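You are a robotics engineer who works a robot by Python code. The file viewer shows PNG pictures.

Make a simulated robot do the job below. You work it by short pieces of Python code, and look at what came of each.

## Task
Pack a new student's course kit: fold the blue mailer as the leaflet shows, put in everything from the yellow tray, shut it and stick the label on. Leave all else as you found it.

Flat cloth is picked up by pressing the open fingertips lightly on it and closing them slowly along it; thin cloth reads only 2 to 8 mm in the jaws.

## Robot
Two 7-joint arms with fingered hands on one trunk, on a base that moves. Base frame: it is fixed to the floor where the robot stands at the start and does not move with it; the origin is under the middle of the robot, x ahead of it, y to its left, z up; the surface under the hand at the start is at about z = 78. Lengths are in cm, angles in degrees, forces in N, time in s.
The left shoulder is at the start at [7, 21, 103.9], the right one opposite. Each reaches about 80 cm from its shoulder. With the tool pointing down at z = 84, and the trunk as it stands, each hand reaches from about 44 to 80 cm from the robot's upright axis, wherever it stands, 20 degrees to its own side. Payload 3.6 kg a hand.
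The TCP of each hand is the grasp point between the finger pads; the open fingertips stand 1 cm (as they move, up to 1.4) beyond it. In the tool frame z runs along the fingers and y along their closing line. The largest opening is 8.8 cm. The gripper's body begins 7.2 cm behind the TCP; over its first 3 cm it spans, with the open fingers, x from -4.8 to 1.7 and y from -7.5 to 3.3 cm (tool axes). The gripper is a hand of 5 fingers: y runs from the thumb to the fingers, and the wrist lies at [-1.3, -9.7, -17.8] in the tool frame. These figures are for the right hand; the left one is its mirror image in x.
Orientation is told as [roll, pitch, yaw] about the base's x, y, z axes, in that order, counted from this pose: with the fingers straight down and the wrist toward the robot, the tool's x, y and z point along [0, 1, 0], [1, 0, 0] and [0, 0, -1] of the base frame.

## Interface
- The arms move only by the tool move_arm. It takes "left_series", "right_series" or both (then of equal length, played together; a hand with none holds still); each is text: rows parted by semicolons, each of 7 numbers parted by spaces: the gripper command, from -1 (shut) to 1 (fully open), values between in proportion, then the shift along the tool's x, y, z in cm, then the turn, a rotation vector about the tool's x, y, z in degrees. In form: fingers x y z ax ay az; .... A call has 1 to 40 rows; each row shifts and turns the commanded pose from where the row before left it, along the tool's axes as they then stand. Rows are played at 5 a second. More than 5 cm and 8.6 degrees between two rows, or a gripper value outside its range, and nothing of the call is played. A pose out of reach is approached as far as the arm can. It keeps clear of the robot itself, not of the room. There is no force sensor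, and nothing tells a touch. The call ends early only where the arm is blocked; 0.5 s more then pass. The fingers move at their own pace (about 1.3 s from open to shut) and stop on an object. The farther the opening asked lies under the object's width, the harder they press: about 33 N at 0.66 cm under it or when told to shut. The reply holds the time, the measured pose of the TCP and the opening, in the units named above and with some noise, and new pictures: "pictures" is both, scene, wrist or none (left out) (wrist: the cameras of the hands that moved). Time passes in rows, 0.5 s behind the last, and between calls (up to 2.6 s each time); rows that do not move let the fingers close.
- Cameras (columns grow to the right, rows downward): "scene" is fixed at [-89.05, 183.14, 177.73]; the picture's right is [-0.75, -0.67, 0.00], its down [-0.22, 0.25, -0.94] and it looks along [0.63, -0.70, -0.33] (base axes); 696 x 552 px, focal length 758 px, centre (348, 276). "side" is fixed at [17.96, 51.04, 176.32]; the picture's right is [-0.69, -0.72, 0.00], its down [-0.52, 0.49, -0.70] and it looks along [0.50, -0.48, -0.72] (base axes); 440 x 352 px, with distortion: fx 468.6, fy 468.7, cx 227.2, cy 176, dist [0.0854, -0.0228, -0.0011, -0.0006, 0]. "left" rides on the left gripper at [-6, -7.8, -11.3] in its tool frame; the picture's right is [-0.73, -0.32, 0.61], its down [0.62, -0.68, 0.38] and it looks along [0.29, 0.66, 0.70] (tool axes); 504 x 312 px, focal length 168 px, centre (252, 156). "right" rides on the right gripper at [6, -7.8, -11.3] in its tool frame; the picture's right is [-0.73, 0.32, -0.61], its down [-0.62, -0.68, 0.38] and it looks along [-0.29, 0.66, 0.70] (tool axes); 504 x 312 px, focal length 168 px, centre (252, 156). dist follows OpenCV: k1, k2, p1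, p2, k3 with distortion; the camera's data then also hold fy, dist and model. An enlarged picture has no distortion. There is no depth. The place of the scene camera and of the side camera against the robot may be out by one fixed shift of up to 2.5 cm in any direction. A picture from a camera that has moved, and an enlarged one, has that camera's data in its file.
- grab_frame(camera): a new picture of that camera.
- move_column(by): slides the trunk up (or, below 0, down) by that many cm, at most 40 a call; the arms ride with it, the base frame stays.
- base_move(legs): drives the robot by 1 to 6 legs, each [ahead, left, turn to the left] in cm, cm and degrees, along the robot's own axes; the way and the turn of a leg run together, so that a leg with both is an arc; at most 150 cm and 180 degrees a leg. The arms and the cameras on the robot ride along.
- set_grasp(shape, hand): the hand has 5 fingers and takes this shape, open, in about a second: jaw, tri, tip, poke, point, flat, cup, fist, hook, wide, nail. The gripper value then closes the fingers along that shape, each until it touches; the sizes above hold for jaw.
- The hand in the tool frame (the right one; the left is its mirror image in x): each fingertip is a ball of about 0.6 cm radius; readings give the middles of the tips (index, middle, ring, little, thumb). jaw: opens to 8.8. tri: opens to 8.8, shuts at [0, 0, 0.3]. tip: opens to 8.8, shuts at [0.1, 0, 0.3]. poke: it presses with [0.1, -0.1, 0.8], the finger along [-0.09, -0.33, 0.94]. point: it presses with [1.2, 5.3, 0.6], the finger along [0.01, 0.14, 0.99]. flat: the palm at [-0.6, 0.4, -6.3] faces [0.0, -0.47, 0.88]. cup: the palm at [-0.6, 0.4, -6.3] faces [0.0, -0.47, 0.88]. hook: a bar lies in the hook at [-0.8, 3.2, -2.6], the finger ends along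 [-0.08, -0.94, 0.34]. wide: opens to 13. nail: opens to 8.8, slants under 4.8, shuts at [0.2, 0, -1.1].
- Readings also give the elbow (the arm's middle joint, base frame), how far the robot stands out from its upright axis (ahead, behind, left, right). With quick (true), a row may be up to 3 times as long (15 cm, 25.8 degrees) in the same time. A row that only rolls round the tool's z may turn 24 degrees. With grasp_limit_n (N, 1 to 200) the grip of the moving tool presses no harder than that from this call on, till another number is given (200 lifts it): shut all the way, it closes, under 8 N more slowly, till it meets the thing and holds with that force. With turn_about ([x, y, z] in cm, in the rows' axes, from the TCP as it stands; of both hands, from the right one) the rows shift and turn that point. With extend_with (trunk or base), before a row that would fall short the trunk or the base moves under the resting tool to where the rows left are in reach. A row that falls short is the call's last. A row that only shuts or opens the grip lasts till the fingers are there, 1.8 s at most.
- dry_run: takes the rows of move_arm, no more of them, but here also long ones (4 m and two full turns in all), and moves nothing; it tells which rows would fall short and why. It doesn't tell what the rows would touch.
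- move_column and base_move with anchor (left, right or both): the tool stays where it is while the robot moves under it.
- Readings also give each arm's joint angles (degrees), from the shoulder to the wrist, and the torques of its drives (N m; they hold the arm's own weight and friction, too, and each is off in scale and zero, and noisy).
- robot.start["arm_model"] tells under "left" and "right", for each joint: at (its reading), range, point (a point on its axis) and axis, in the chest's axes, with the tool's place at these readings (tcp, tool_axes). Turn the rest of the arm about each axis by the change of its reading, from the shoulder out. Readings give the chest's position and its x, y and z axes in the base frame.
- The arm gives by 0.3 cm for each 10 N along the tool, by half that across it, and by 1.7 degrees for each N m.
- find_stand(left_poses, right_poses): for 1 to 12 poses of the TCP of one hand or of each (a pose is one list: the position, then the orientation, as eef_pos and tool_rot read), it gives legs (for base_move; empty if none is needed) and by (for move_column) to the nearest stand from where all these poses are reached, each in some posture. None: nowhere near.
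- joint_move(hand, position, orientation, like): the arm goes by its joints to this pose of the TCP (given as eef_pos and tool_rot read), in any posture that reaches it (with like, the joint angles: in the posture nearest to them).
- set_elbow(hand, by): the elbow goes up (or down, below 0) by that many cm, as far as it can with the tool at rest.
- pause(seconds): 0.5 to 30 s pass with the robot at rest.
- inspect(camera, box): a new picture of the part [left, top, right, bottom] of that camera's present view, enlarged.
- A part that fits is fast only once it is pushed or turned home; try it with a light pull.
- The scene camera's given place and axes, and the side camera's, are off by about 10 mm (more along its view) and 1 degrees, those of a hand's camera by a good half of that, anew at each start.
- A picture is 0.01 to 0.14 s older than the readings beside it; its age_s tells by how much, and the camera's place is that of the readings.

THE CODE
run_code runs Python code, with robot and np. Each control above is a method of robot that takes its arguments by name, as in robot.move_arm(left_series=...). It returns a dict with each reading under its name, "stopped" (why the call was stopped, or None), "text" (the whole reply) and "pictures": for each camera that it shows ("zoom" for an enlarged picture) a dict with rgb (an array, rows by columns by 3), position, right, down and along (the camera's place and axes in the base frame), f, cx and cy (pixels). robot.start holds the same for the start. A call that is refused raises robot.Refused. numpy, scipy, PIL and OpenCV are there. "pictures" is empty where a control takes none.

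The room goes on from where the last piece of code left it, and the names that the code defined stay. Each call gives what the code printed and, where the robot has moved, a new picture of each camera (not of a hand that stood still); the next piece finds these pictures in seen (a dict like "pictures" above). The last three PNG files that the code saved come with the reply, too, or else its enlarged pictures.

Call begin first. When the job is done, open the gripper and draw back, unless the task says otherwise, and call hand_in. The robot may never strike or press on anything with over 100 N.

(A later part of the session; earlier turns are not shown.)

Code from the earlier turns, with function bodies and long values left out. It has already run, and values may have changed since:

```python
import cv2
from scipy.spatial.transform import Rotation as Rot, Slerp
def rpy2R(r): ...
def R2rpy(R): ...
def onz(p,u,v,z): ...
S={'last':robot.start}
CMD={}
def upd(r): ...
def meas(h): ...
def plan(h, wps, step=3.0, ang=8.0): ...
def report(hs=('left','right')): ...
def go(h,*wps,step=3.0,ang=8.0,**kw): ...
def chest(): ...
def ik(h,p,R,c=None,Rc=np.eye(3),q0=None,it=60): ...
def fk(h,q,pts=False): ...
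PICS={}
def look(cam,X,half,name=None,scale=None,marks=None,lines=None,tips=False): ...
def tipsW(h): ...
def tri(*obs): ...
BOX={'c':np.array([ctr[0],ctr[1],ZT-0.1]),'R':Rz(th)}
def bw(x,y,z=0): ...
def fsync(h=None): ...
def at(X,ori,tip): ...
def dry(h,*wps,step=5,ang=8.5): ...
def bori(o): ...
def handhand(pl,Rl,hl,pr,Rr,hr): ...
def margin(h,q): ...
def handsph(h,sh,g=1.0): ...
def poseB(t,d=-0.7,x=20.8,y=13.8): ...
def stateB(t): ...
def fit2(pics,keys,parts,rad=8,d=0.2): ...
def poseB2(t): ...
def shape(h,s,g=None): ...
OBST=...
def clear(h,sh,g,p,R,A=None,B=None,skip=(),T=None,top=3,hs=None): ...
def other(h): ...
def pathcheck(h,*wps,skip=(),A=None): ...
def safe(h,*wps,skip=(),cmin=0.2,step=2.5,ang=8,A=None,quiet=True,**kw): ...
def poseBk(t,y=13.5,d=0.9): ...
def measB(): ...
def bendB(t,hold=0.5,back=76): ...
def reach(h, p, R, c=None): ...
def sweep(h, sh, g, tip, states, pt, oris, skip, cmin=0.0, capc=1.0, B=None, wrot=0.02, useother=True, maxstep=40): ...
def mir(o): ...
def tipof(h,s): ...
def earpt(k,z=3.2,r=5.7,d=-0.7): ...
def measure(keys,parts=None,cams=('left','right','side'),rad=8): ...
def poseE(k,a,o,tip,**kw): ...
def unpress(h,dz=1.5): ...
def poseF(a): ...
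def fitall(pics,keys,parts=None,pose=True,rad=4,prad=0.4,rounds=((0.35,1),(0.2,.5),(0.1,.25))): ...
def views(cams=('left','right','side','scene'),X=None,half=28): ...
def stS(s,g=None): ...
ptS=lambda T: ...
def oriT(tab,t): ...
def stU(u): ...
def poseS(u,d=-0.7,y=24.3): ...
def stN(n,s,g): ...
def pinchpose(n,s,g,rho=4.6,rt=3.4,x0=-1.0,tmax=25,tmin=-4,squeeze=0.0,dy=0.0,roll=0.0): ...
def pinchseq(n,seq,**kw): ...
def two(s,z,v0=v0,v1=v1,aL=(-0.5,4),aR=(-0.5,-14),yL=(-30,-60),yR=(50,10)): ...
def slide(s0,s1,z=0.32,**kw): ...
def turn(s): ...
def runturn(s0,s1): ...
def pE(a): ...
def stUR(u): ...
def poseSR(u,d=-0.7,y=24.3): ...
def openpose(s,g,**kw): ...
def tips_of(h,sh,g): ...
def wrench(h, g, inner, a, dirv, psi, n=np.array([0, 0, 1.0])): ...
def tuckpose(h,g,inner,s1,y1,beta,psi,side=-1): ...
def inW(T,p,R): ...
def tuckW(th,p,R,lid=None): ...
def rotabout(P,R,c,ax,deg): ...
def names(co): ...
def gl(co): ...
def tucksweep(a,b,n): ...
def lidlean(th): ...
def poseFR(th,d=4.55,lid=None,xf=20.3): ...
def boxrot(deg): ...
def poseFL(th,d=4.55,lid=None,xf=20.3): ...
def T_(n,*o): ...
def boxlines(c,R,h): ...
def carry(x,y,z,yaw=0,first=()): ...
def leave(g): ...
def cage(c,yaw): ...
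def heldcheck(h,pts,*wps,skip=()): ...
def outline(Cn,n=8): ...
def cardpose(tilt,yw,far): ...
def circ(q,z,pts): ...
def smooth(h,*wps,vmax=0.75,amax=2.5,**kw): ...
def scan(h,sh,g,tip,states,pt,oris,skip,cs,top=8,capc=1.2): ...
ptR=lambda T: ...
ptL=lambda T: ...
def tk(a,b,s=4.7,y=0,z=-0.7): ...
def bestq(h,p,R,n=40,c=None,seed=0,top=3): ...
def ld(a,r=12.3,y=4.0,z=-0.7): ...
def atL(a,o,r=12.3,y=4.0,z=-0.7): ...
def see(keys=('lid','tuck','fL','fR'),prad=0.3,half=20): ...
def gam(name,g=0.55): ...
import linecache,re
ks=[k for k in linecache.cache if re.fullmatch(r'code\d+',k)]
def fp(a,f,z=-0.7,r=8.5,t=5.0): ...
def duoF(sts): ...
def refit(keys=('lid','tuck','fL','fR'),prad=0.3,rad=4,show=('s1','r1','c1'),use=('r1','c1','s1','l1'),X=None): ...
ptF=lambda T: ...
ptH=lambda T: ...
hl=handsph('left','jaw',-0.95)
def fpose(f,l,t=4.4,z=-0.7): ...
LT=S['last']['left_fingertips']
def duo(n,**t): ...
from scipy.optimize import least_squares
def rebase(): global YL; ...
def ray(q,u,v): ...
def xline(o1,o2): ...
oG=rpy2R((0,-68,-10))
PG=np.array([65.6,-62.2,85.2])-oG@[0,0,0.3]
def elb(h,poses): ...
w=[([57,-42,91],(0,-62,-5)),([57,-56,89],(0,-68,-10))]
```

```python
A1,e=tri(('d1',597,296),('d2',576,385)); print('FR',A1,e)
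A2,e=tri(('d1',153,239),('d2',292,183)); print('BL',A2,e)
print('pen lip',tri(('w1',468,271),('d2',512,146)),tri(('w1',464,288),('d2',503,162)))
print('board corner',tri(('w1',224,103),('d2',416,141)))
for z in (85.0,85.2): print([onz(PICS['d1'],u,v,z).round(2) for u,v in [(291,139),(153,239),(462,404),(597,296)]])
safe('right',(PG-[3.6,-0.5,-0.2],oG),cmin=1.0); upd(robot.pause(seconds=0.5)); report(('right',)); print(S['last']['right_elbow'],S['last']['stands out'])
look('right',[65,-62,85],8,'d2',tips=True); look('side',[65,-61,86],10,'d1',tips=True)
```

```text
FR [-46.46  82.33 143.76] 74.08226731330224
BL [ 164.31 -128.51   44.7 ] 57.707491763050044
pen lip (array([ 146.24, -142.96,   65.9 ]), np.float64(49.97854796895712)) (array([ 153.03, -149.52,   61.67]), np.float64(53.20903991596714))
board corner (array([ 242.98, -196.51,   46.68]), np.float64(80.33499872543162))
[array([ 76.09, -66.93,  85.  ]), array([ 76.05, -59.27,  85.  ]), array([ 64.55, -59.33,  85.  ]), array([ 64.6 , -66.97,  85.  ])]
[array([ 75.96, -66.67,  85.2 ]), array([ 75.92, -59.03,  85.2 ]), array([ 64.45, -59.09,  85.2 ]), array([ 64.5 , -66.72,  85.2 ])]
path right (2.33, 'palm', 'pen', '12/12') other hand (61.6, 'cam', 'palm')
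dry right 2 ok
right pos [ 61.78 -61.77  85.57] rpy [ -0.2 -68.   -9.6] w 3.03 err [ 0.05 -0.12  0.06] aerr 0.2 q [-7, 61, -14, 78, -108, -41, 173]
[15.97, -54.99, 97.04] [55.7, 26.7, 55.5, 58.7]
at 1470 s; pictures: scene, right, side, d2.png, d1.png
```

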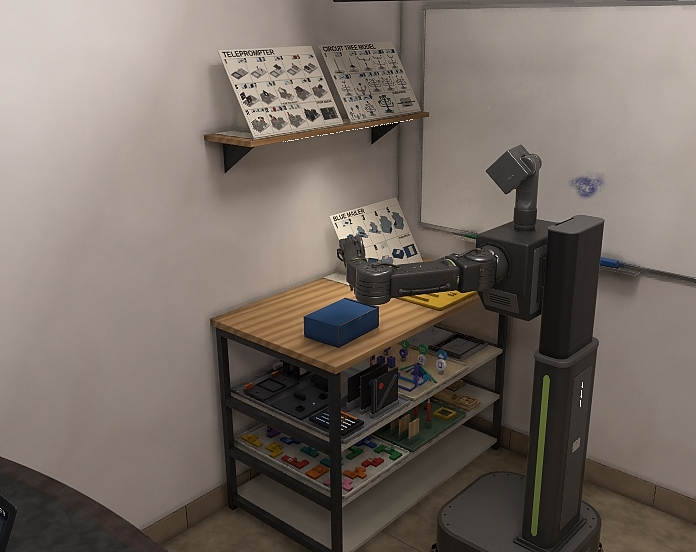

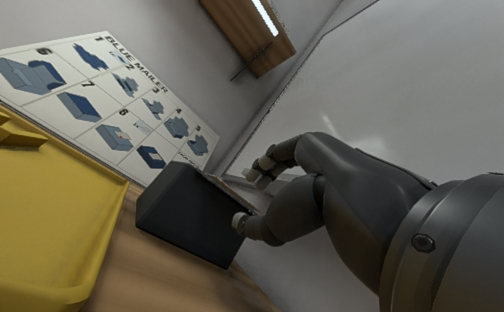

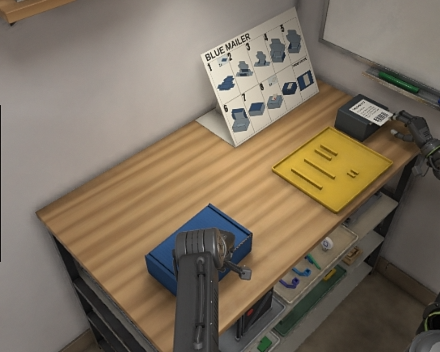

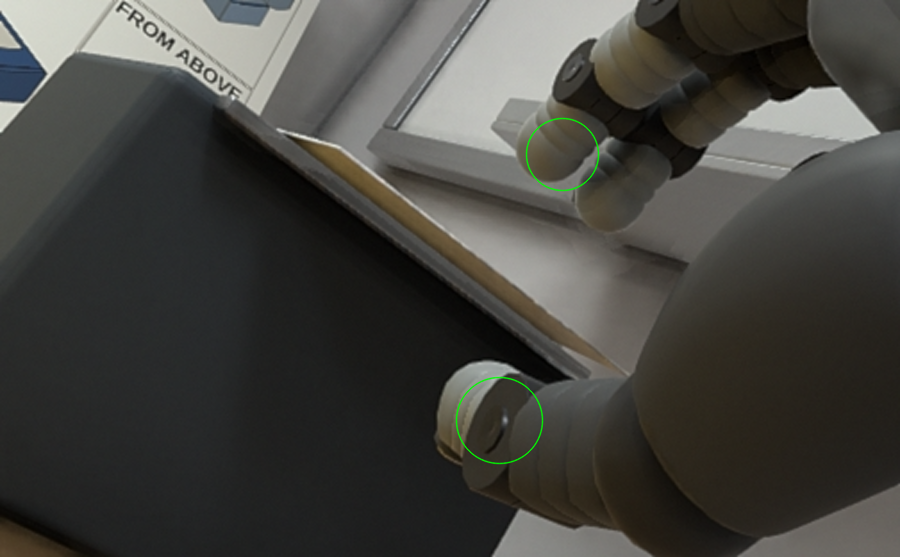

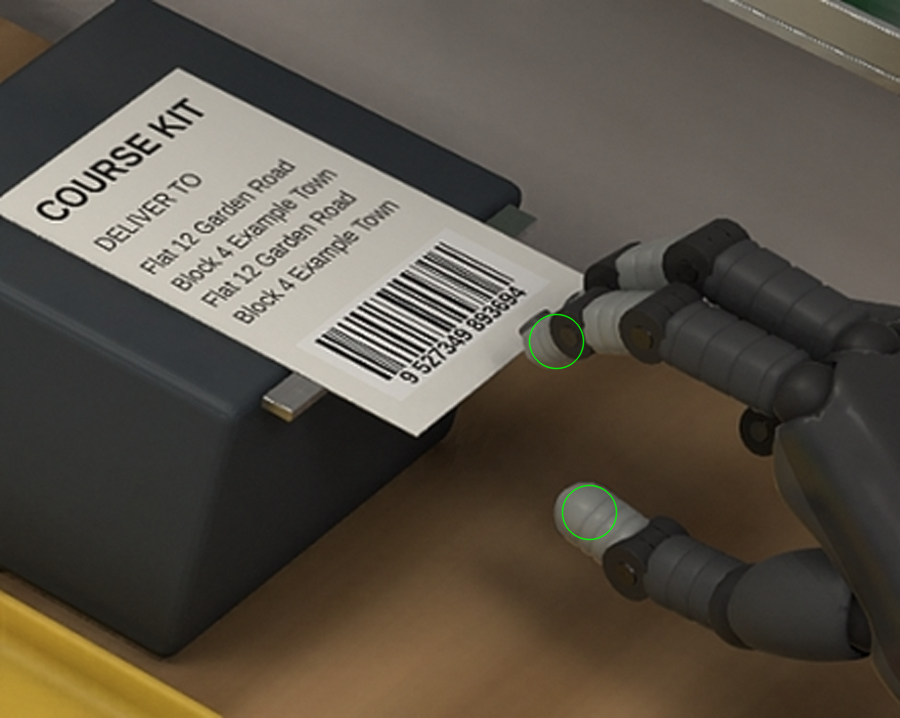

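```python
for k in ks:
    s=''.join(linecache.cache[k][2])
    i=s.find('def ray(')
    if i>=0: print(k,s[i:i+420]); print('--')
def ray(q,u,v):
    d=np.array(q['along'])+np.array(q['right'])*(u-q['cx'])/q['f']+np.array(q['down'])*(v-q['cy'])/q['f']; return np.array(q['position'],float),d/np.linalg.norm(d)
print('FL',tri(('d1',416,436),('d2',339,147)))
print('bar',tri(('d1',289,415),('d2',232,96)))
print('pen lip',tri(('w1',468,271),('d2',510,99)),tri(('w1',464,288),('d2',491,128)))
print('board corner',tri(('w1',224,103),('d2',368,147)))
q0=np.array(S['last']['right_joint angles'],float); c0=chest()[0]
for dc in ([0,0,0],[5,0,0],[0,0,-6],[0,0,6],[0,-4,0],[5,0,6]):
    q,e=ik('right',*CMD['right'],c=c0+dc,q0=q0); print(dc,q.round(),round(e,2),(c0+dc+fk('right',q,True)[2][3]).round())
```

```text
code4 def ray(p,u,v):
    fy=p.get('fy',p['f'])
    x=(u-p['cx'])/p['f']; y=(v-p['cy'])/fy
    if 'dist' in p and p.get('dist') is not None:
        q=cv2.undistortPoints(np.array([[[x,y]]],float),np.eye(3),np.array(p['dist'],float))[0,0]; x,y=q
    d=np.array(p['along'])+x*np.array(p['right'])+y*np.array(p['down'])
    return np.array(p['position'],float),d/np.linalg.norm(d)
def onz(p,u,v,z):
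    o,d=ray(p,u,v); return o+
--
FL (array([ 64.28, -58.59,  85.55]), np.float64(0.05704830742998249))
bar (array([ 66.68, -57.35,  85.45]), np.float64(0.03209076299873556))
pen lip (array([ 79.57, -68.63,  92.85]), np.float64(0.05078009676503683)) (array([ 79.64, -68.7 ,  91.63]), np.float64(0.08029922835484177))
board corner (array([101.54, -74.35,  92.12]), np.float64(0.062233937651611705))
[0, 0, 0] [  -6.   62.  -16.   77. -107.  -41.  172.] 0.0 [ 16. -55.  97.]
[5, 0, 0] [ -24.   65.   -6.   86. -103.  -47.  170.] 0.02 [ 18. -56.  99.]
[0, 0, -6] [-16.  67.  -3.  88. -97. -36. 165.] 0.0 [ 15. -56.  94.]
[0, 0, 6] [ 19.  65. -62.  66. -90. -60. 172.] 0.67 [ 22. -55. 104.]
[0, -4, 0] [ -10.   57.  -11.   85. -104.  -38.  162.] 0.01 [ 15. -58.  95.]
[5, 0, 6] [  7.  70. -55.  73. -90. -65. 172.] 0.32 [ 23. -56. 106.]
at 1470 s; pictures: none, as the robot has not moved
```

```python
def ray(p,u,v):
    fy=p.get('fy',p['f']); x=(u-p['cx'])/p['f']; y=(v-p['cy'])/fy
    if 'dist' in p and p.get('dist') is not None:
        x,y=cv2.undistortPoints(np.array([[[x,y]]],float),np.eye(3),np.array(p['dist'],float))[0,0]
    d=np.array(p['along'])+x*np.array(p['right'])+y*np.array(p['down'])
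    return np.array(p['position'],float),d/np.linalg.norm(d)
OBST['pen']=([0,-80,91.3],[80,-68.0,97]); OBST['disp']=([66.7,-68.5,70],[78.5,-55.9,85.45])
go('left',(CMD['left'][0]+[2,0,5],None),quiet=True)
r=upd(robot.move_column(by=-6,anchor='right')); print(r['stopped']); fsync(); report(('left','right')); print(r['right_elbow'],r['stands out'])
oG=rpy2R((0,-69,-10)); PG=np.array([65.5,-61.9,85.5])-oG@[0,0,0.3]
go('right',(CMD['right'][0]+[0,0,PG[2]-CMD['right'][0][2]],oG,-0.6,3),quiet=True)
safe('right',(PG,oG),skip=[('t4 f4 t0 f0 t1 f1','disp')],cmin=1.0,step=0.8); upd(robot.pause(seconds=0.5)); report(('right',)); print(S['last']['right_elbow'],S['last']['stands out']); print(tipsW('right').round(2))
look('right',[65,-62,85.5],6,'d2',tips=True); look('side',[65,-61,86],8,'d1',tips=True); look('scene',[65,-61,86],10,'d3',tips=True)
```

```text
None
left pos [57.81 14.87 95.28] rpy [  0.3   0.1 -59.9] w 0.27 err [ 0.   -0.01  0.  ] aerr 0.0 q [98, 66, -88, 107, 108, -63, -21]
right pos [ 61.74 -61.78  85.53] rpy [ -0.1 -68.1  -9.7] w 3.03 err [ 0.  0. -0.] aerr 0.0 q [-17, 67, -2, 88, -98, -36, 166]
[14.49, -56.45, 94.21] [55.6, 26.7, 54.5, 58.7]
path right (2.41, 'cam', 'tray', '5/5') other hand (66.2, 'cam', 'f1')
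dry right 1 ok
right pos [ 65.42 -61.65  85.72] rpy [  0.2 -68.9 -10.4] w 1.66 err [0.2  0.2  0.11] aerr 0.2 q [-3, 63, -10, 82, -102, -32, 166]
[17.33, -55.37, 92.05] [58.8, 26.7, 54.5, 58.6]
[[ 66.31 -61.06  86.92]
 [ 66.17 -62.47  86.96]
 [ 60.62 -62.86  86.81]
 [ 59.86 -63.7   87.02]
 [ 65.06 -61.68  84.13]]
at 1477 s; pictures: scene, right, left, side, d2.png, d1.png, d3.png
```

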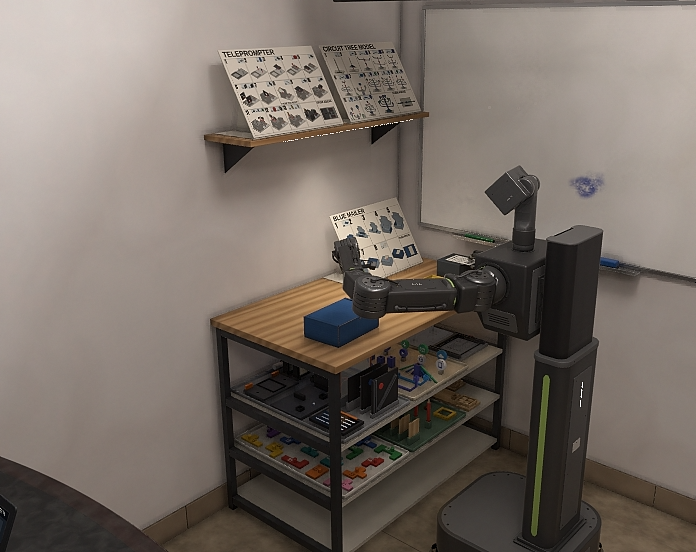

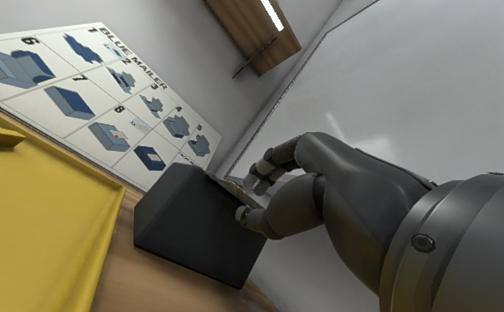

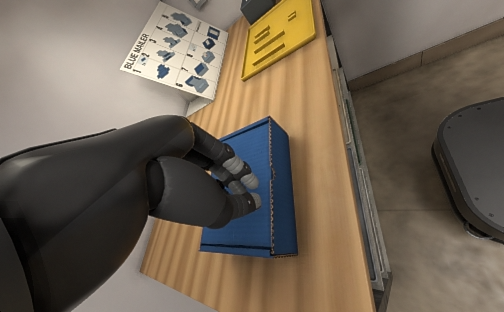

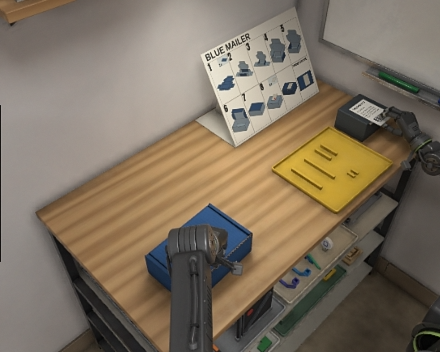

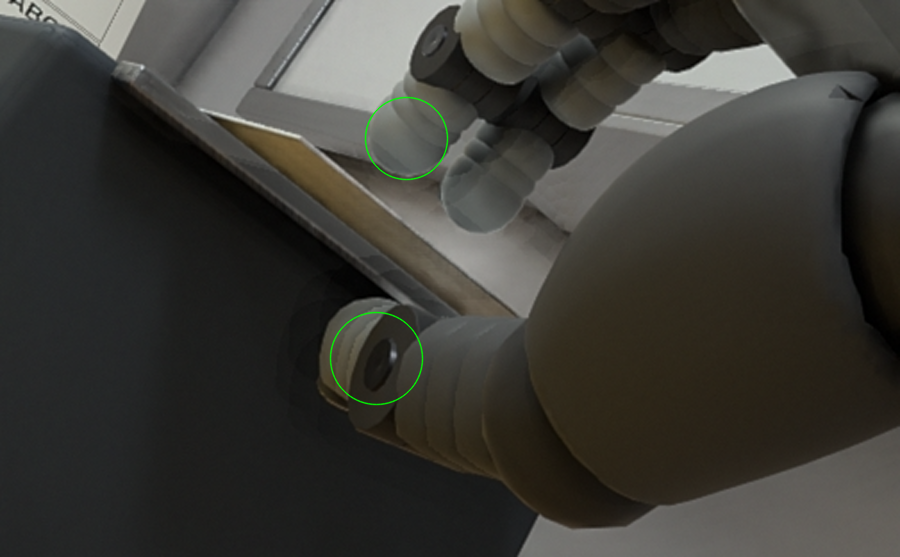

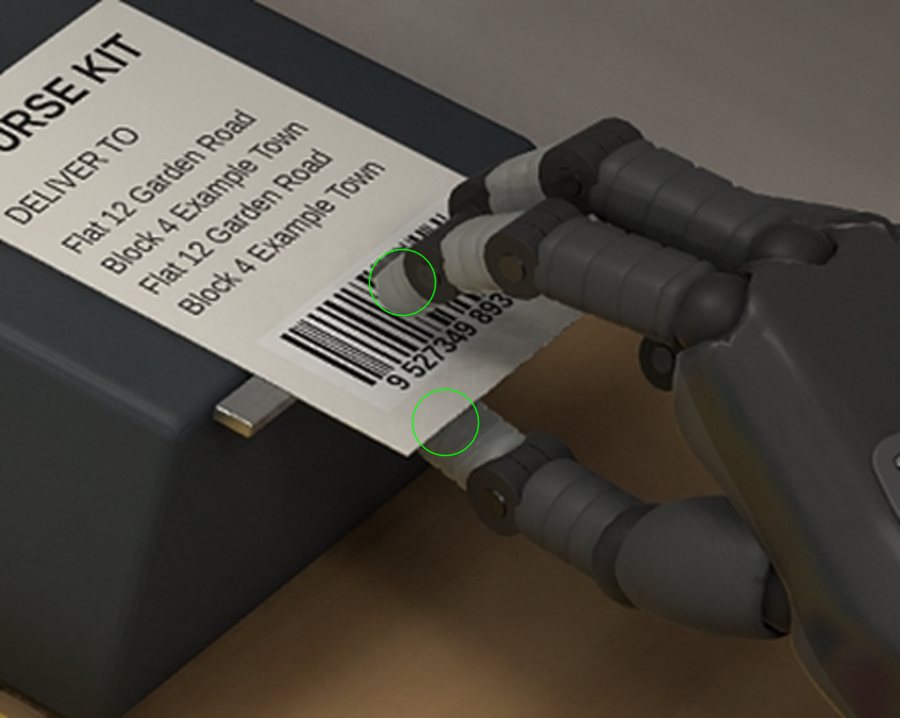

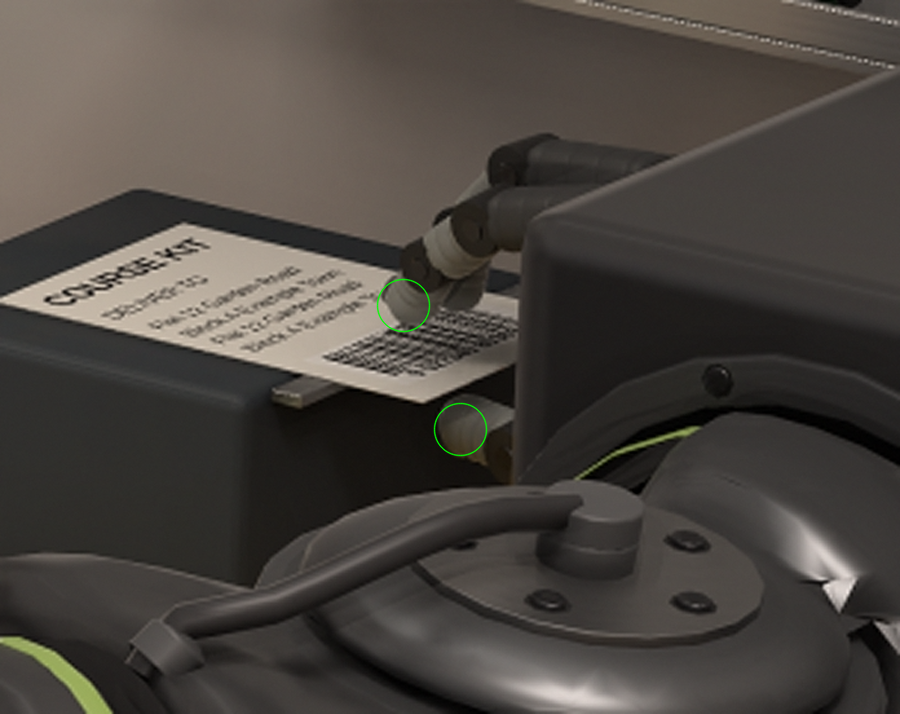

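```python
go('right',(CMD['right'][0]+[0.15,-0.4,-0.03],rpy2R((0,-71,-10))),quiet=True,step=0.3); upd(robot.pause(seconds=0.5))
go('right',(None,None,-1,6),quiet=True,grasp_limit_n=10); upd(robot.pause(seconds=0.8)); report(('right',)); print(tipsW('right').round(2),S['last']['right_fingertips'])
look('right',[65,-62,85.5],6,'d2',tips=True); look('side',[68,-61,86],10,'d1',tips=True); look('scene',[68,-61,86],10,'d3',tips=True)
```

```text
right pos [ 65.45 -62.12  85.68] rpy [  0.  -70.9 -10.2] w 0.58 err [0.08 0.13 0.1 ] aerr 0.2 q [0, 62, -13, 79, -105, -35, 169]
[[ 65.91 -61.55  86.26]
 [ 65.72 -63.01  86.1 ]
 [ 59.76 -63.15  87.02]
 [ 59.26 -64.16  87.18]
 [ 65.42 -62.16  85.25]] [[0.64, 0.66, 0.14], [-0.83, 0.53, 0.26], [-2.02, -0.51, -5.56], [-3.1, -0.46, -5.91], [-0.04, -0.41, 0.12]]
at 1481 s; pictures: scene, right, side, d2.png, d1.png, d3.png
```

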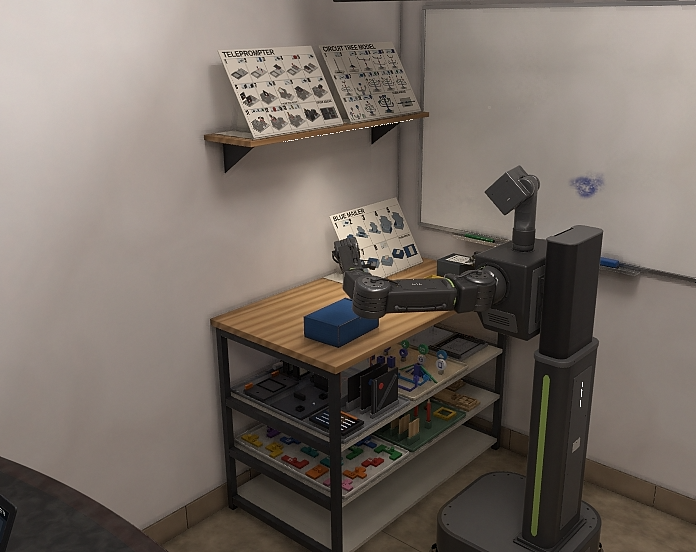

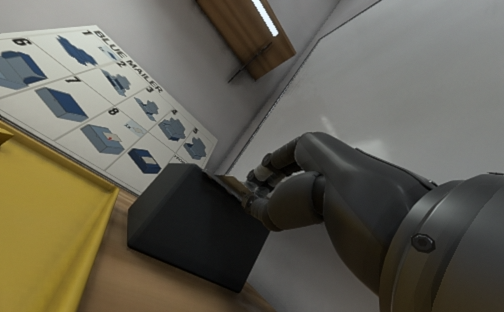

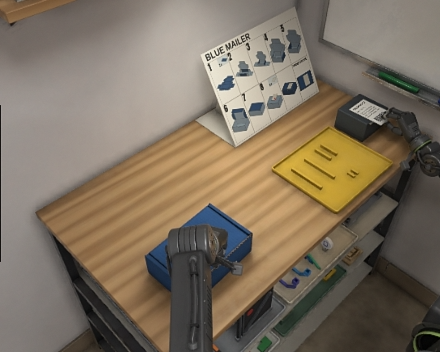

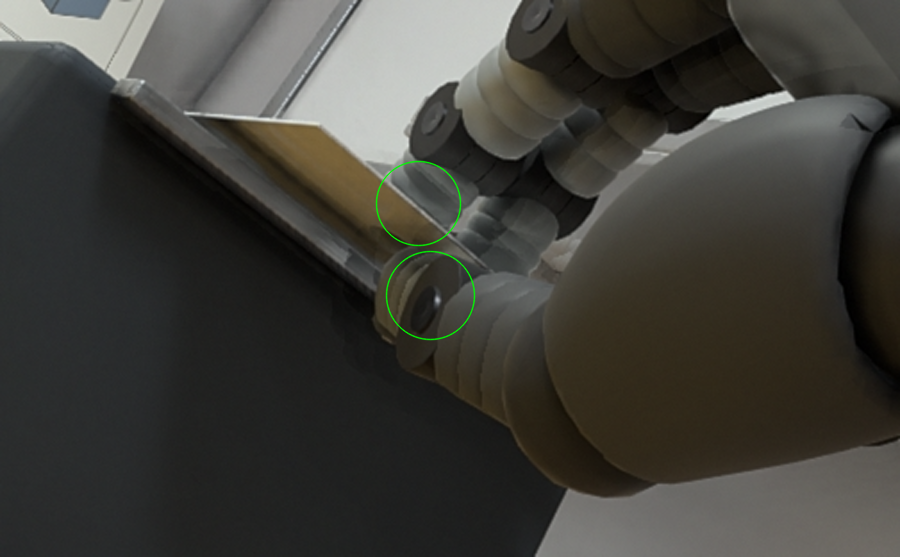

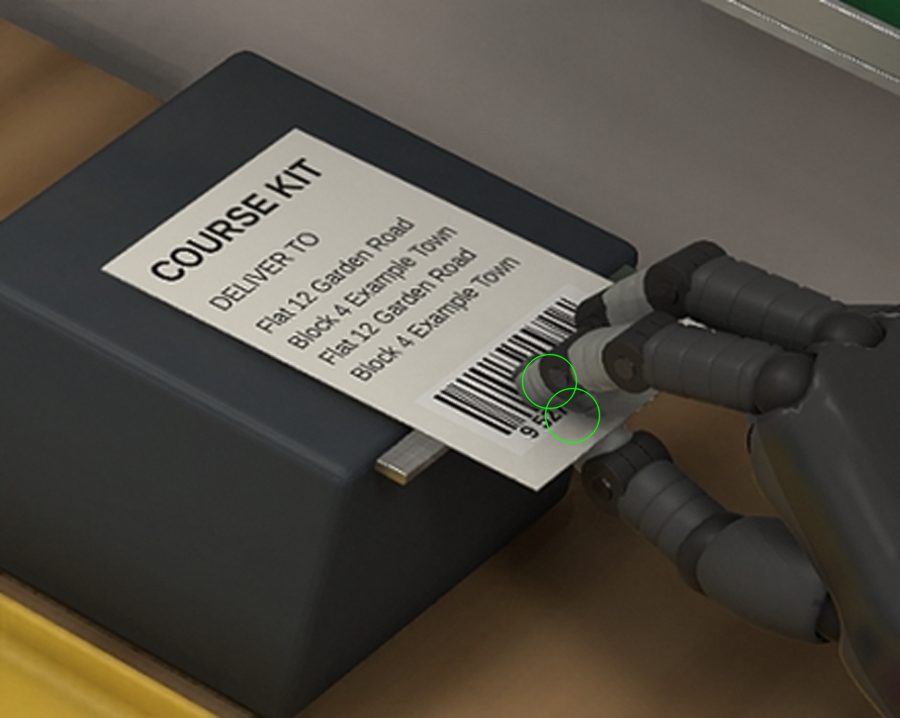

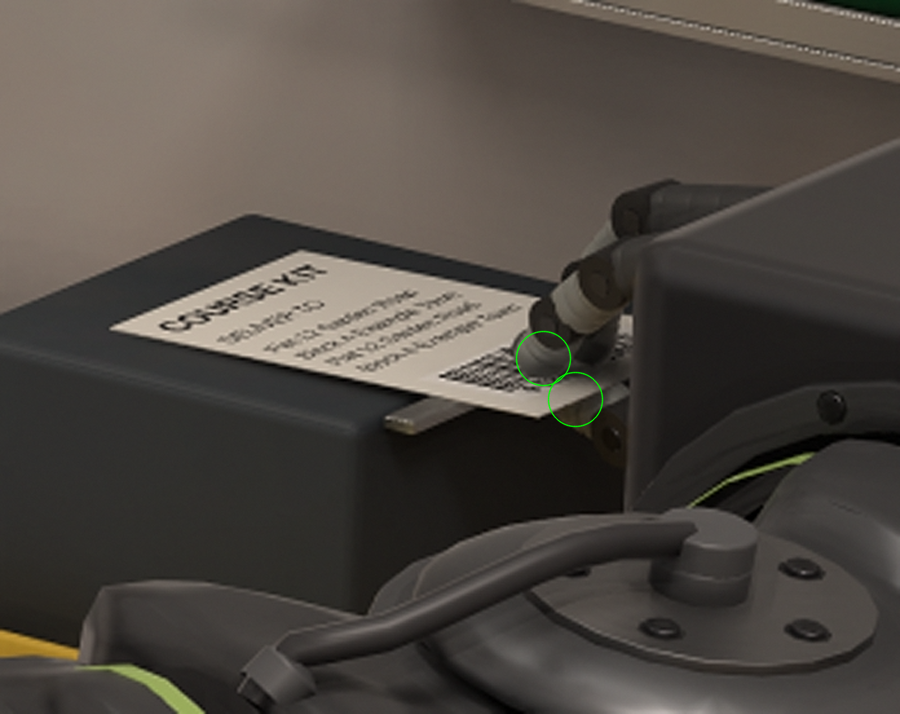

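```python
p=CMD['right'][0]
w=[(p+[-0.1,0,1.0],rpy2R((0,-73,-10))),(p+[-0.6,1.2,2.8],rpy2R((0,-78,-10)))]
pathcheck('right',*w,skip=[('t4 f4 t0 f0 t1 f1','disp')]); 
if dry('right',*w): smooth('right',*w,vmax=0.35)
upd(robot.pause(seconds=0.5)); report(('right',)); print(S['last']['right_fingertips'],S['last']['right_elbow'])
look('right',[68,-61,88],12,'d2',tips=True); look('side',[68,-61,87],10,'d1',tips=True); look('scene',[68,-61,87],10,'d3',tips=True)
```

```text
path right (2.0, 'cam', 'tray', '1/6') other hand (65.4, 'cam', 'f1')
dry right 2 ok
at [ 64.9 -60.9  88.4] rows 16 w 0.3
right pos [ 64.93 -60.88  88.44] rpy [  1.3 -77.7 -11.3] w 0.3 err [0.16 0.17 0.06] aerr 0.4 q [-2, 62, -10, 82, -105, -40, 168]
[[0.62, 0.51, 0.33], [-0.67, 0.56, 0.24], [-2.11, -0.42, -5.52], [-3.1, -0.46, -5.91], [0.05, -0.25, 0.07]] [17.32, -55.01, 91.91]
at 1485 s; pictures: scene, right, side, d2.png, d1.png, d3.png
```

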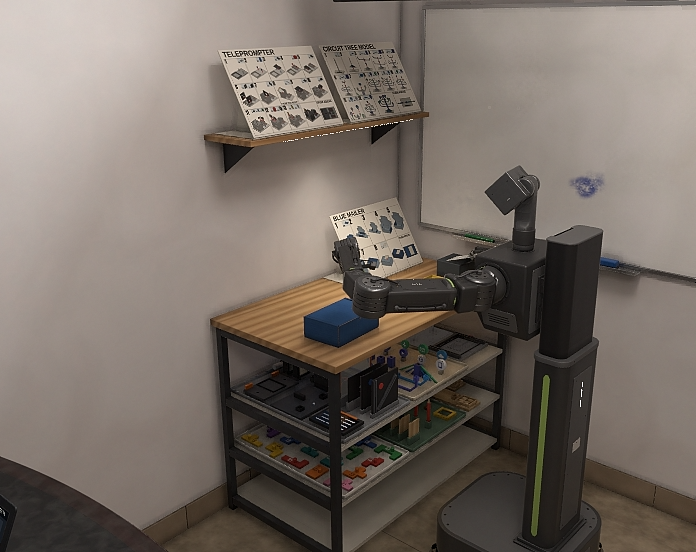

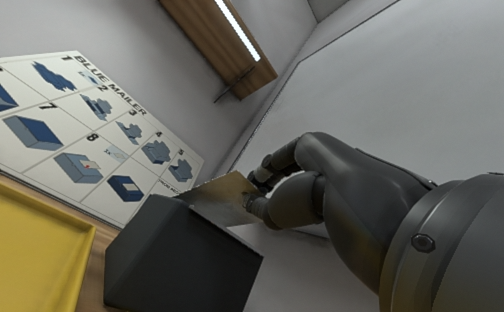

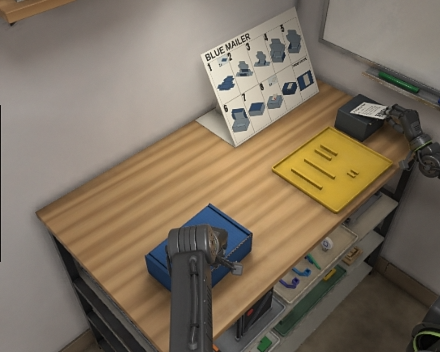

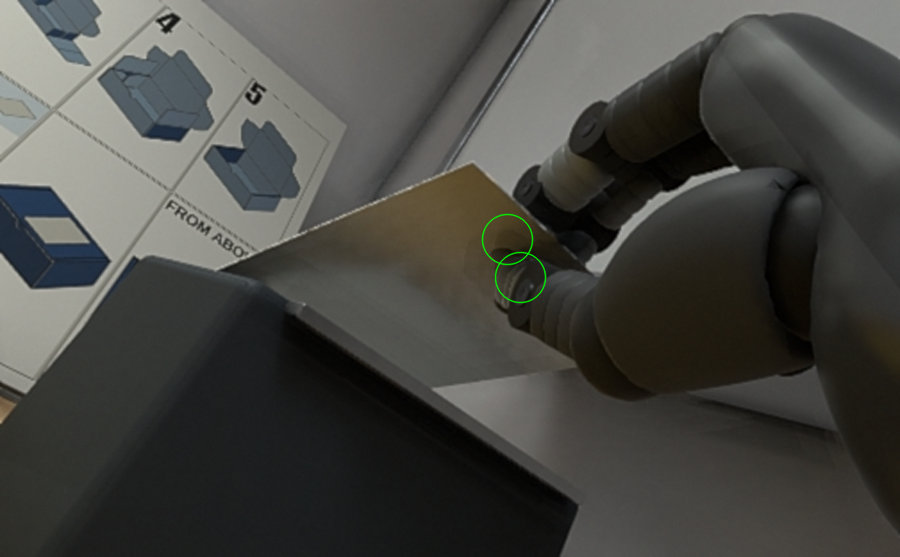

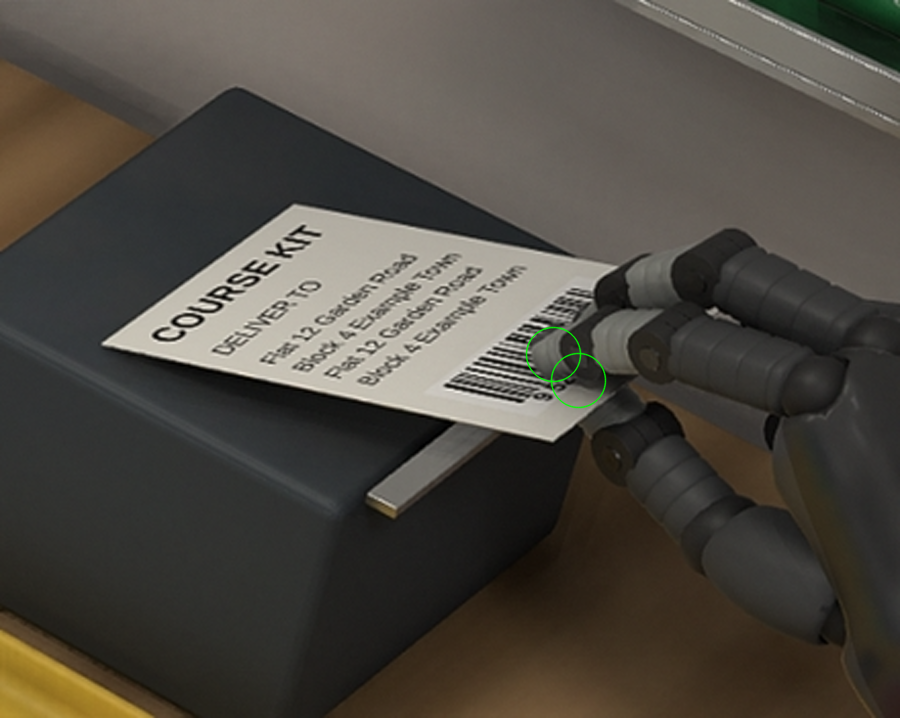

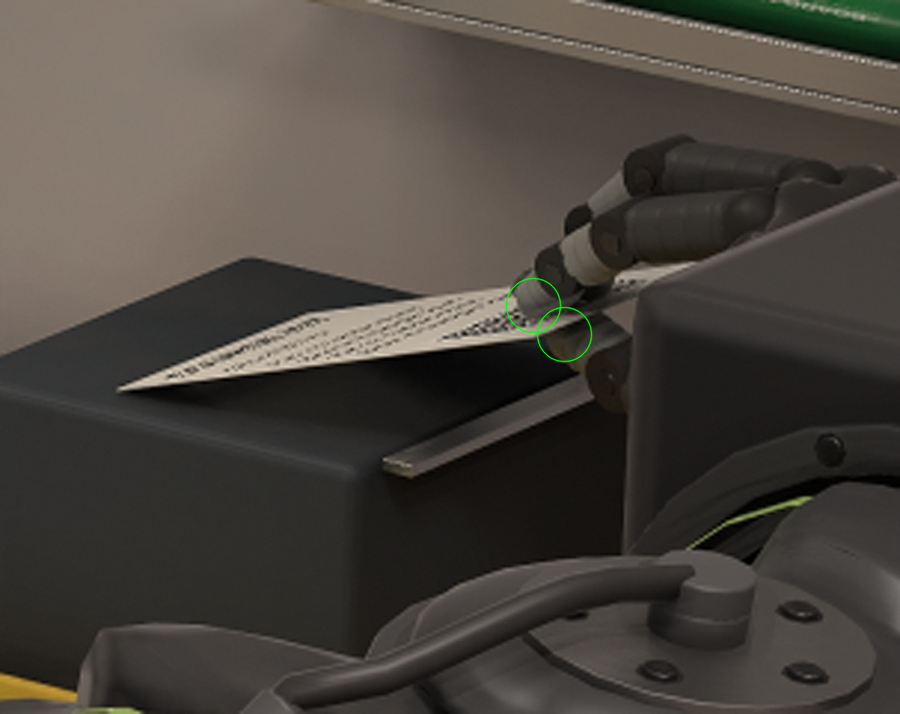

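```python
go('right',(None,None,-1,3),quiet=True,grasp_limit_n=6); upd(robot.pause(seconds=1.0)); print(S['last']['right_gripper_width'],S['last']['right_fingertips'])
p=CMD['right'][0]
w=[(p+[-0.3,0.6,2.0],rpy2R((0,-82,-10))),(p+[-1,2.2,4.5],rpy2R((0,-85,-10)))]
pathcheck('right',*w,skip=[('t4 f4 t0 f0 t1 f1','disp')]); 
if dry('right',*w): smooth('right',*w,vmax=0.4)
upd(robot.pause(seconds=0.5)); report(('right',)); print(S['last']['right_fingertips'],S['last']['right_elbow'])
look('right',[68,-59,91],13,'d2',tips=True); look('side',[68,-59,90],10,'d1',tips=True); look('scene',[68,-59,90],10,'d3',tips=True)
```

```text
0.26 [[0.65, 0.5, 0.3], [-0.81, 0.59, 0.26], [-2.11, -0.42, -5.52], [-3.1, -0.46, -5.91], [0.03, -0.37, 0.12]]
path right (2.73, 'cam', 'tray', '1/9') other hand (62.8, 'cam', 'f1')
dry right 2 ok
at [ 64.  -58.7  93.1] rows 22 w 0.34
right pos [ 63.99 -58.67  93.13] rpy [  2.7 -85.  -13.1] w 0.34 err [0.22 0.18 0.25] aerr 0.5 q [-6, 62, -5, 90, -103, -44, 162]
[[0.69, 0.52, 0.26], [-0.81, 0.59, 0.26], [-2.11, -0.42, -5.52], [-3.1, -0.46, -5.91], [0.03, -0.37, 0.12]] [16.5, -55.02, 91.34]
at 1492 s; pictures: scene, right, side, d2.png, d1.png, d3.png
```

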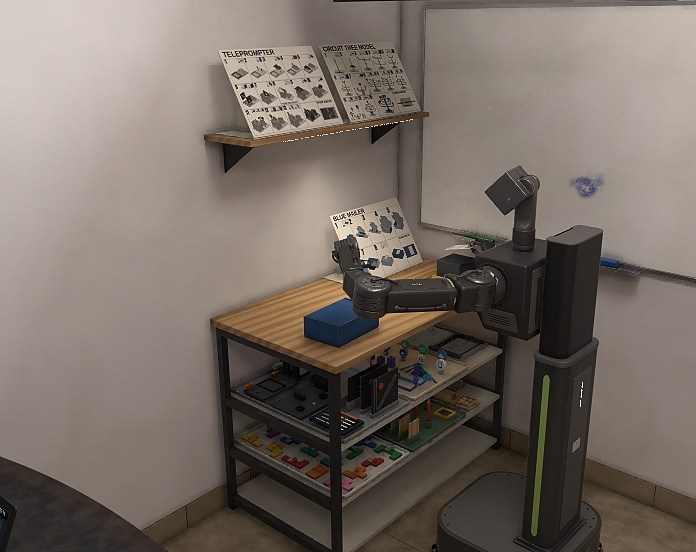

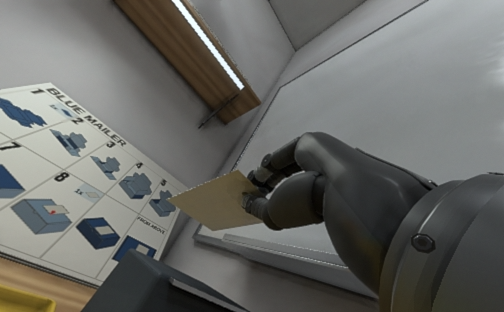

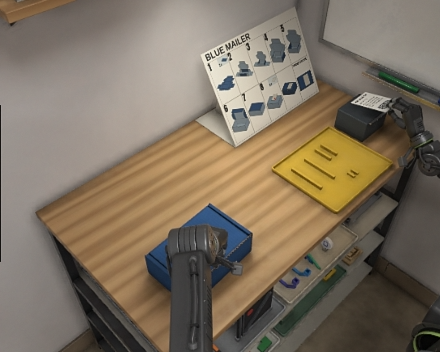

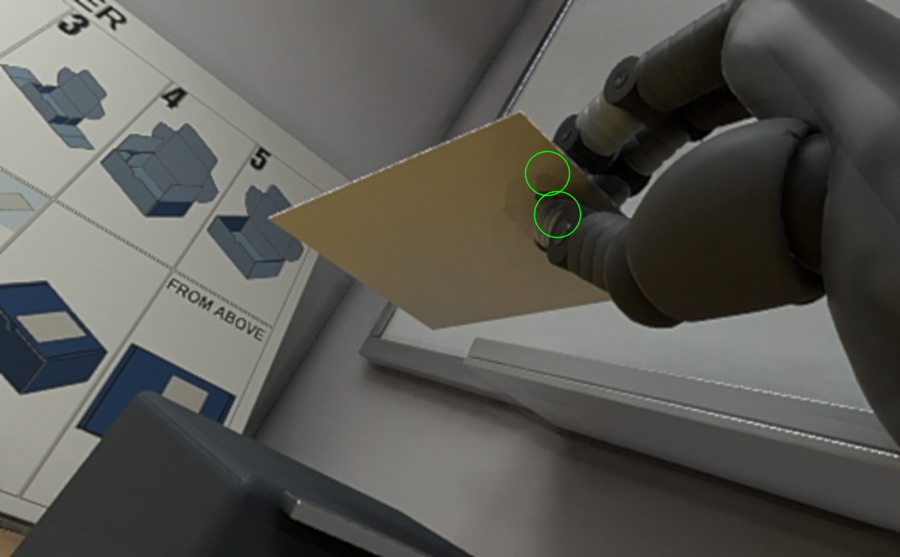

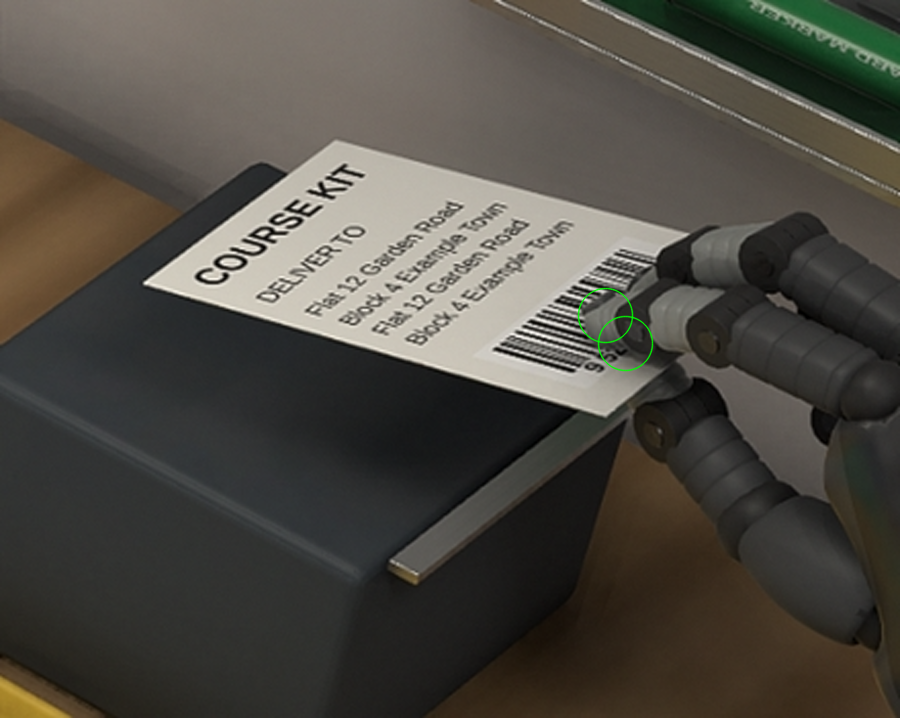

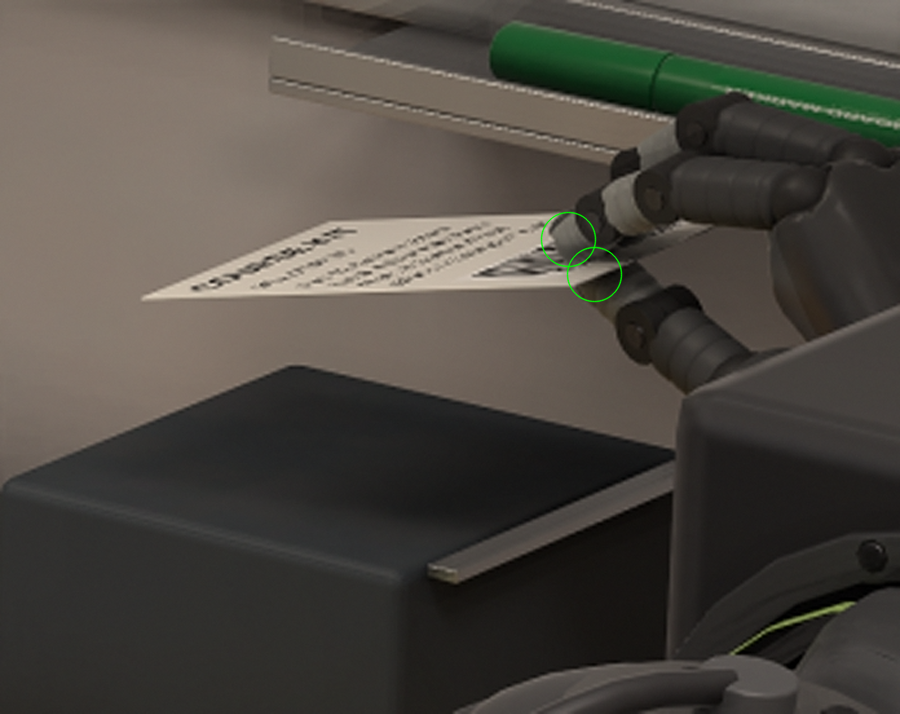

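```python
LW,LL=7.62,11.43
LC=np.array([[LL/2,LW/2,0],[LL/2,-LW/2,0],[-LL/2,-LW/2,0],[-LL/2,LW/2,0]])  # BL,BR,FR,FL in label frame (x far, y left, z up)
def labfit(obs,R0_,c0_):
    def res(v):
        R=Rot.from_rotvec(v[3:]).as_matrix()@R0_; X=c0_+v[:3]+LC@R.T; out=[]
        for n,k,u,vv in obs:
            o,d=ray(PICS[n],u,vv); e=X[k]-o; out+=list(e-d*(e@d))
        return np.array(out)
    s=least_squares(res,np.zeros(6)); R=Rot.from_rotvec(s.x[3:]).as_matrix()@R0_; print('rms',np.sqrt((s.fun**2).mean()*3).round(3)); return c0_+s.x[:3],R
cL,RL=labfit([('d1',3,607,416),('d2',3,521,112),('d1',0,144,284),('d2',0,270,218),('d3',0,142,299),('d1',1,337,141),('d2',1,436,330),('d3',1,332,221)],np.eye(3),np.array([68.5,-59,92.]))
print(cL,Rot.from_matrix(RL).as_euler('xyz',degrees=True))
Pm,Rm=meas('right'); cLT=Rm.T@(cL-Pm); RLT=Rm.T@RL; print(cLT,(cLT+LC@RLT.T).round(2))
hsG=handsph('right','tri',-0.97)
def place(tilt,gap=0.0,dx=0,dy=0):
    # far edge on the lid where it will lie; label tilted up toward the robot
    Rl=BOX['R']@Rot.from_euler('y',tilt,degrees=True).as_matrix(); far=bw(LL/2+dx,-2.0+dy,7.38+gap); c=far-Rl@[LL/2,0,0]
    R=Rl@RLT.T; return c-R@cLT,R
for t in (8,10,12,15,18,22):
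    P,R=place(t); print(t,P.round(1),np.round(R2rpy(R),1),clear('right',None,None,P,R,hs=hsG,top=3),[round(reach('right',P,R,c=np.array(c,float))) for c in ([8.5,20,106.5],[8.5,28,106.5],[8.5,20,114],[14,25,114],[4,25,110])])
```

```text
rms 0.095
[ 68.27 -59.21  92.11] [-0.32 12.01  0.74]
[ 0.24 -0.64  4.38] [[ 5.05 -1.45  9.21]
 [-2.42 -1.25 10.68]
 [-4.57  0.17 -0.45]
 [ 2.9  -0.03 -1.92]]
8 [64.9  8.4 87.2] [ 49.6 -88.3 -56.8] [(-0.84, 'wrist', 'table'), (-0.69, 'f4', 'lid'), (-0.62, 'f4', 'F')] [30, 38, 19, 22, 30]
10 [65.   8.4 87.5] [ 16.8 -86.8 -24. ] [(-0.49, 'f4', 'F'), (-0.3, 'f4', 'lid'), (-0.26, 'f4', 'tuck')] [33, 41, 22, 26, 33]
12 [65.   8.4 87.9] [  6.1 -84.9 -13.4] [(-0.13, 'f4', 'F'), (0.07, 'f4', 'tuck'), (0.1, 'f4', 'lid')] [35, 44, 25, 29, 36]
15 [65.2  8.4 88.4] [ -0.3 -82.   -7. ] [(0.55, 'f4', 'F'), (0.72, 'f4', 'tuck'), (0.73, 'f4', 'lid')] [38, 49, 29, 33, 41]
18 [65.3  8.4 88.9] [ -3.3 -79.1  -4. ] [(1.15, 'f4', 'F'), (1.39, 'f4', 'lid'), (1.39, 'f4', 'tuck')] [40, 52, 33, 37, 45]
22 [65.6  8.4 89.5] [ -5.4 -75.1  -1.9] [(2.05, 'f4', 'F'), (2.26, 'f4', 'lid'), (2.29, 'f4', 'tuck')] [42, 55, 37, 42, 49]
at 1492 s; pictures: none, as the robot has not moved
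```

```python
for t in (15,17,19):
    P,R=place(t); print(t,clear('right',None,None,P,R,hs=hsG,top=3,skip=[('f4 t4','*')]),(P+R@[-1.3,-9.75,-17.75]).round(1))
s_,n_=hsG; print([(str(a),b.round(1).tolist()) for a,b in zip(n_,s_) if a in ('wrist','cam','f4')])
P,R=place(17); oPin=bori((0,5,-65)); PLp=at(bw(4.6,-2,8.3),oPin,LT[0])
for c in ([12,16,106.5],[15,16,106.5],[15,16,111],[12,20,106.5],[15,22,106.5],[15,22,102],[17,20,104]):
    c=np.array(c,float); print(c,round(reach('right',P,R,c=c)),round(reach('left',*PLp,c=c)),bestq('right',P,R,n=14,c=c,top=2))
print(handhand(*PLp,hl,P,R,hsG))
```

```text
15 [(1.71, 'wrist', 'table'), (2.6, 'f2', 'F'), (2.89, 't0', 'lid')] [46.2  9.5 81.2]
17 [(2.46, 'wrist', 'table'), (3.04, 'f2', 'F'), (3.21, 't0', 'lid')] [46.1  9.5 82.2]
19 [(3.23, 'wrist', 'table'), (3.48, 'f2', 'F'), (3.52, 't0', 'lid')] [46.   9.5 83.2]
[('f4', [0.3, -2.4, -7.8, 1.2]), ('f4', [0.2, -2.4, -6.9, 1.2]), ('f4', [0.2, -2.4, -6.1, 1.1]), ('f4', [0.1, -2.4, -5.2, 1.0]), ('f4', [0.0, -2.3, -4.3, 0.9]), ('f4', [0.0, -2.3, -4.3, 0.9]), ('f4', [0.0, -2.1, -3.7, 0.9]), ('f4', [0.0, -2.0, -3.2, 0.8]), ('f4', [0.0, -1.8, -2.6, 0.8]), ('f4', [0.0, -1.6, -2.1, 0.7]), ('f4', [0.0, -1.4, -1.5, 0.7]), ('f4', [0.0, -1.0, -0.6, 0.6]), ('wrist', [-1.3, -5.6, -12.3, 3.3]), ('wrist', [-1.3, -7.0, -14.1, 3.8]), ('wrist', [-1.3, -8.3, -16.0, 4.3]), ('wrist', [-1.3, -9.7, -17.8, 4.8]), ('cam', [1.0, -7.0, -14.0, 1.0]), ('cam', [1.8, -7.3, -13.8, 1.0]), ('cam', [2.7, -7.5, -13.5, 1.0]), ('cam', [3.5, -7.8, -13.3, 1.0]), ('cam', [4.3, -8.1, -13.1, 1.0]), ('cam', [5.2, -8.3, -12.8, 1.0]), ('cam', [6.0, -8.6, -12.6, 1.0]), ('cam', [6.1, -8.4, -12.5, 1.6])]
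[ 12.   16.  106.5] 31 34 [(4, array([  -8.,  -19.,  -13.,  109., -160.,  -17.,  134.]), array([17.,  6., 78.])), (1, array([ 35.,  29., -74., 109., -76., -80.,  93.]), array([ 35., -18.,  84.]))]
[ 15.   16.  106.5] 29 41 [(2, array([ 29.,  30., -72., 114., 100.,  79., -90.]), array([ 36., -18.,  82.])), (0, array([-15., -23., -13., 114.,   1.,  17., -30.]), array([17.,  8., 79.]))]
[ 15.  16. 111.] 25 45 [(1, array([ 26.,  29., -73., 107.,  95.,  80., -82.]), array([ 35., -17.,  86.])), (1, array([-16., -22., -10., 107.,  -4.,  25., -23.]), array([17.,  7., 83.]))]
[ 12.   20.  106.5] 37 31 [(1, array([  -8.,  -16.,   -9.,  113., -163.,  -14.,  142.]), array([17.,  8., 77.])), (0, array([ 36.,  37., -76., 113., 106.,  81., -82.]), array([ 35., -17.,  86.]))]
[ 15.   22.  106.5] 38 37 [(8, array([ -14.,  -12.,   -9.,  119., -156.,  -14.,  138.]), array([17.,  8., 77.])), (1, array([ 29.,  41., -72., 119., 102.,  80., -83.]), array([ 35., -17.,  85.]))]
[ 15.  22. 102.] 41 32 [(2, array([ 32.,  43., -69., 126., -72., -79.,  90.]), array([ 36., -18.,  82.])), (1, array([ -12.,  -18.,   -8.,  126., -163.,   -4.,  141.]), array([18., 11., 73.]))]
[ 17.  20. 104.] 35 40 [(1, array([ 28.,  39., -70., 125., 102.,  80., -91.]), array([ 37., -18.,  82.])), (0, array([-19., -23.,  -9., 125., -22.,  11.,  -5.]), array([17., 11., 77.]))]
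(6.3, 'f4', 't0')
at 1492 s; pictures: none, as the robot has not moved
```

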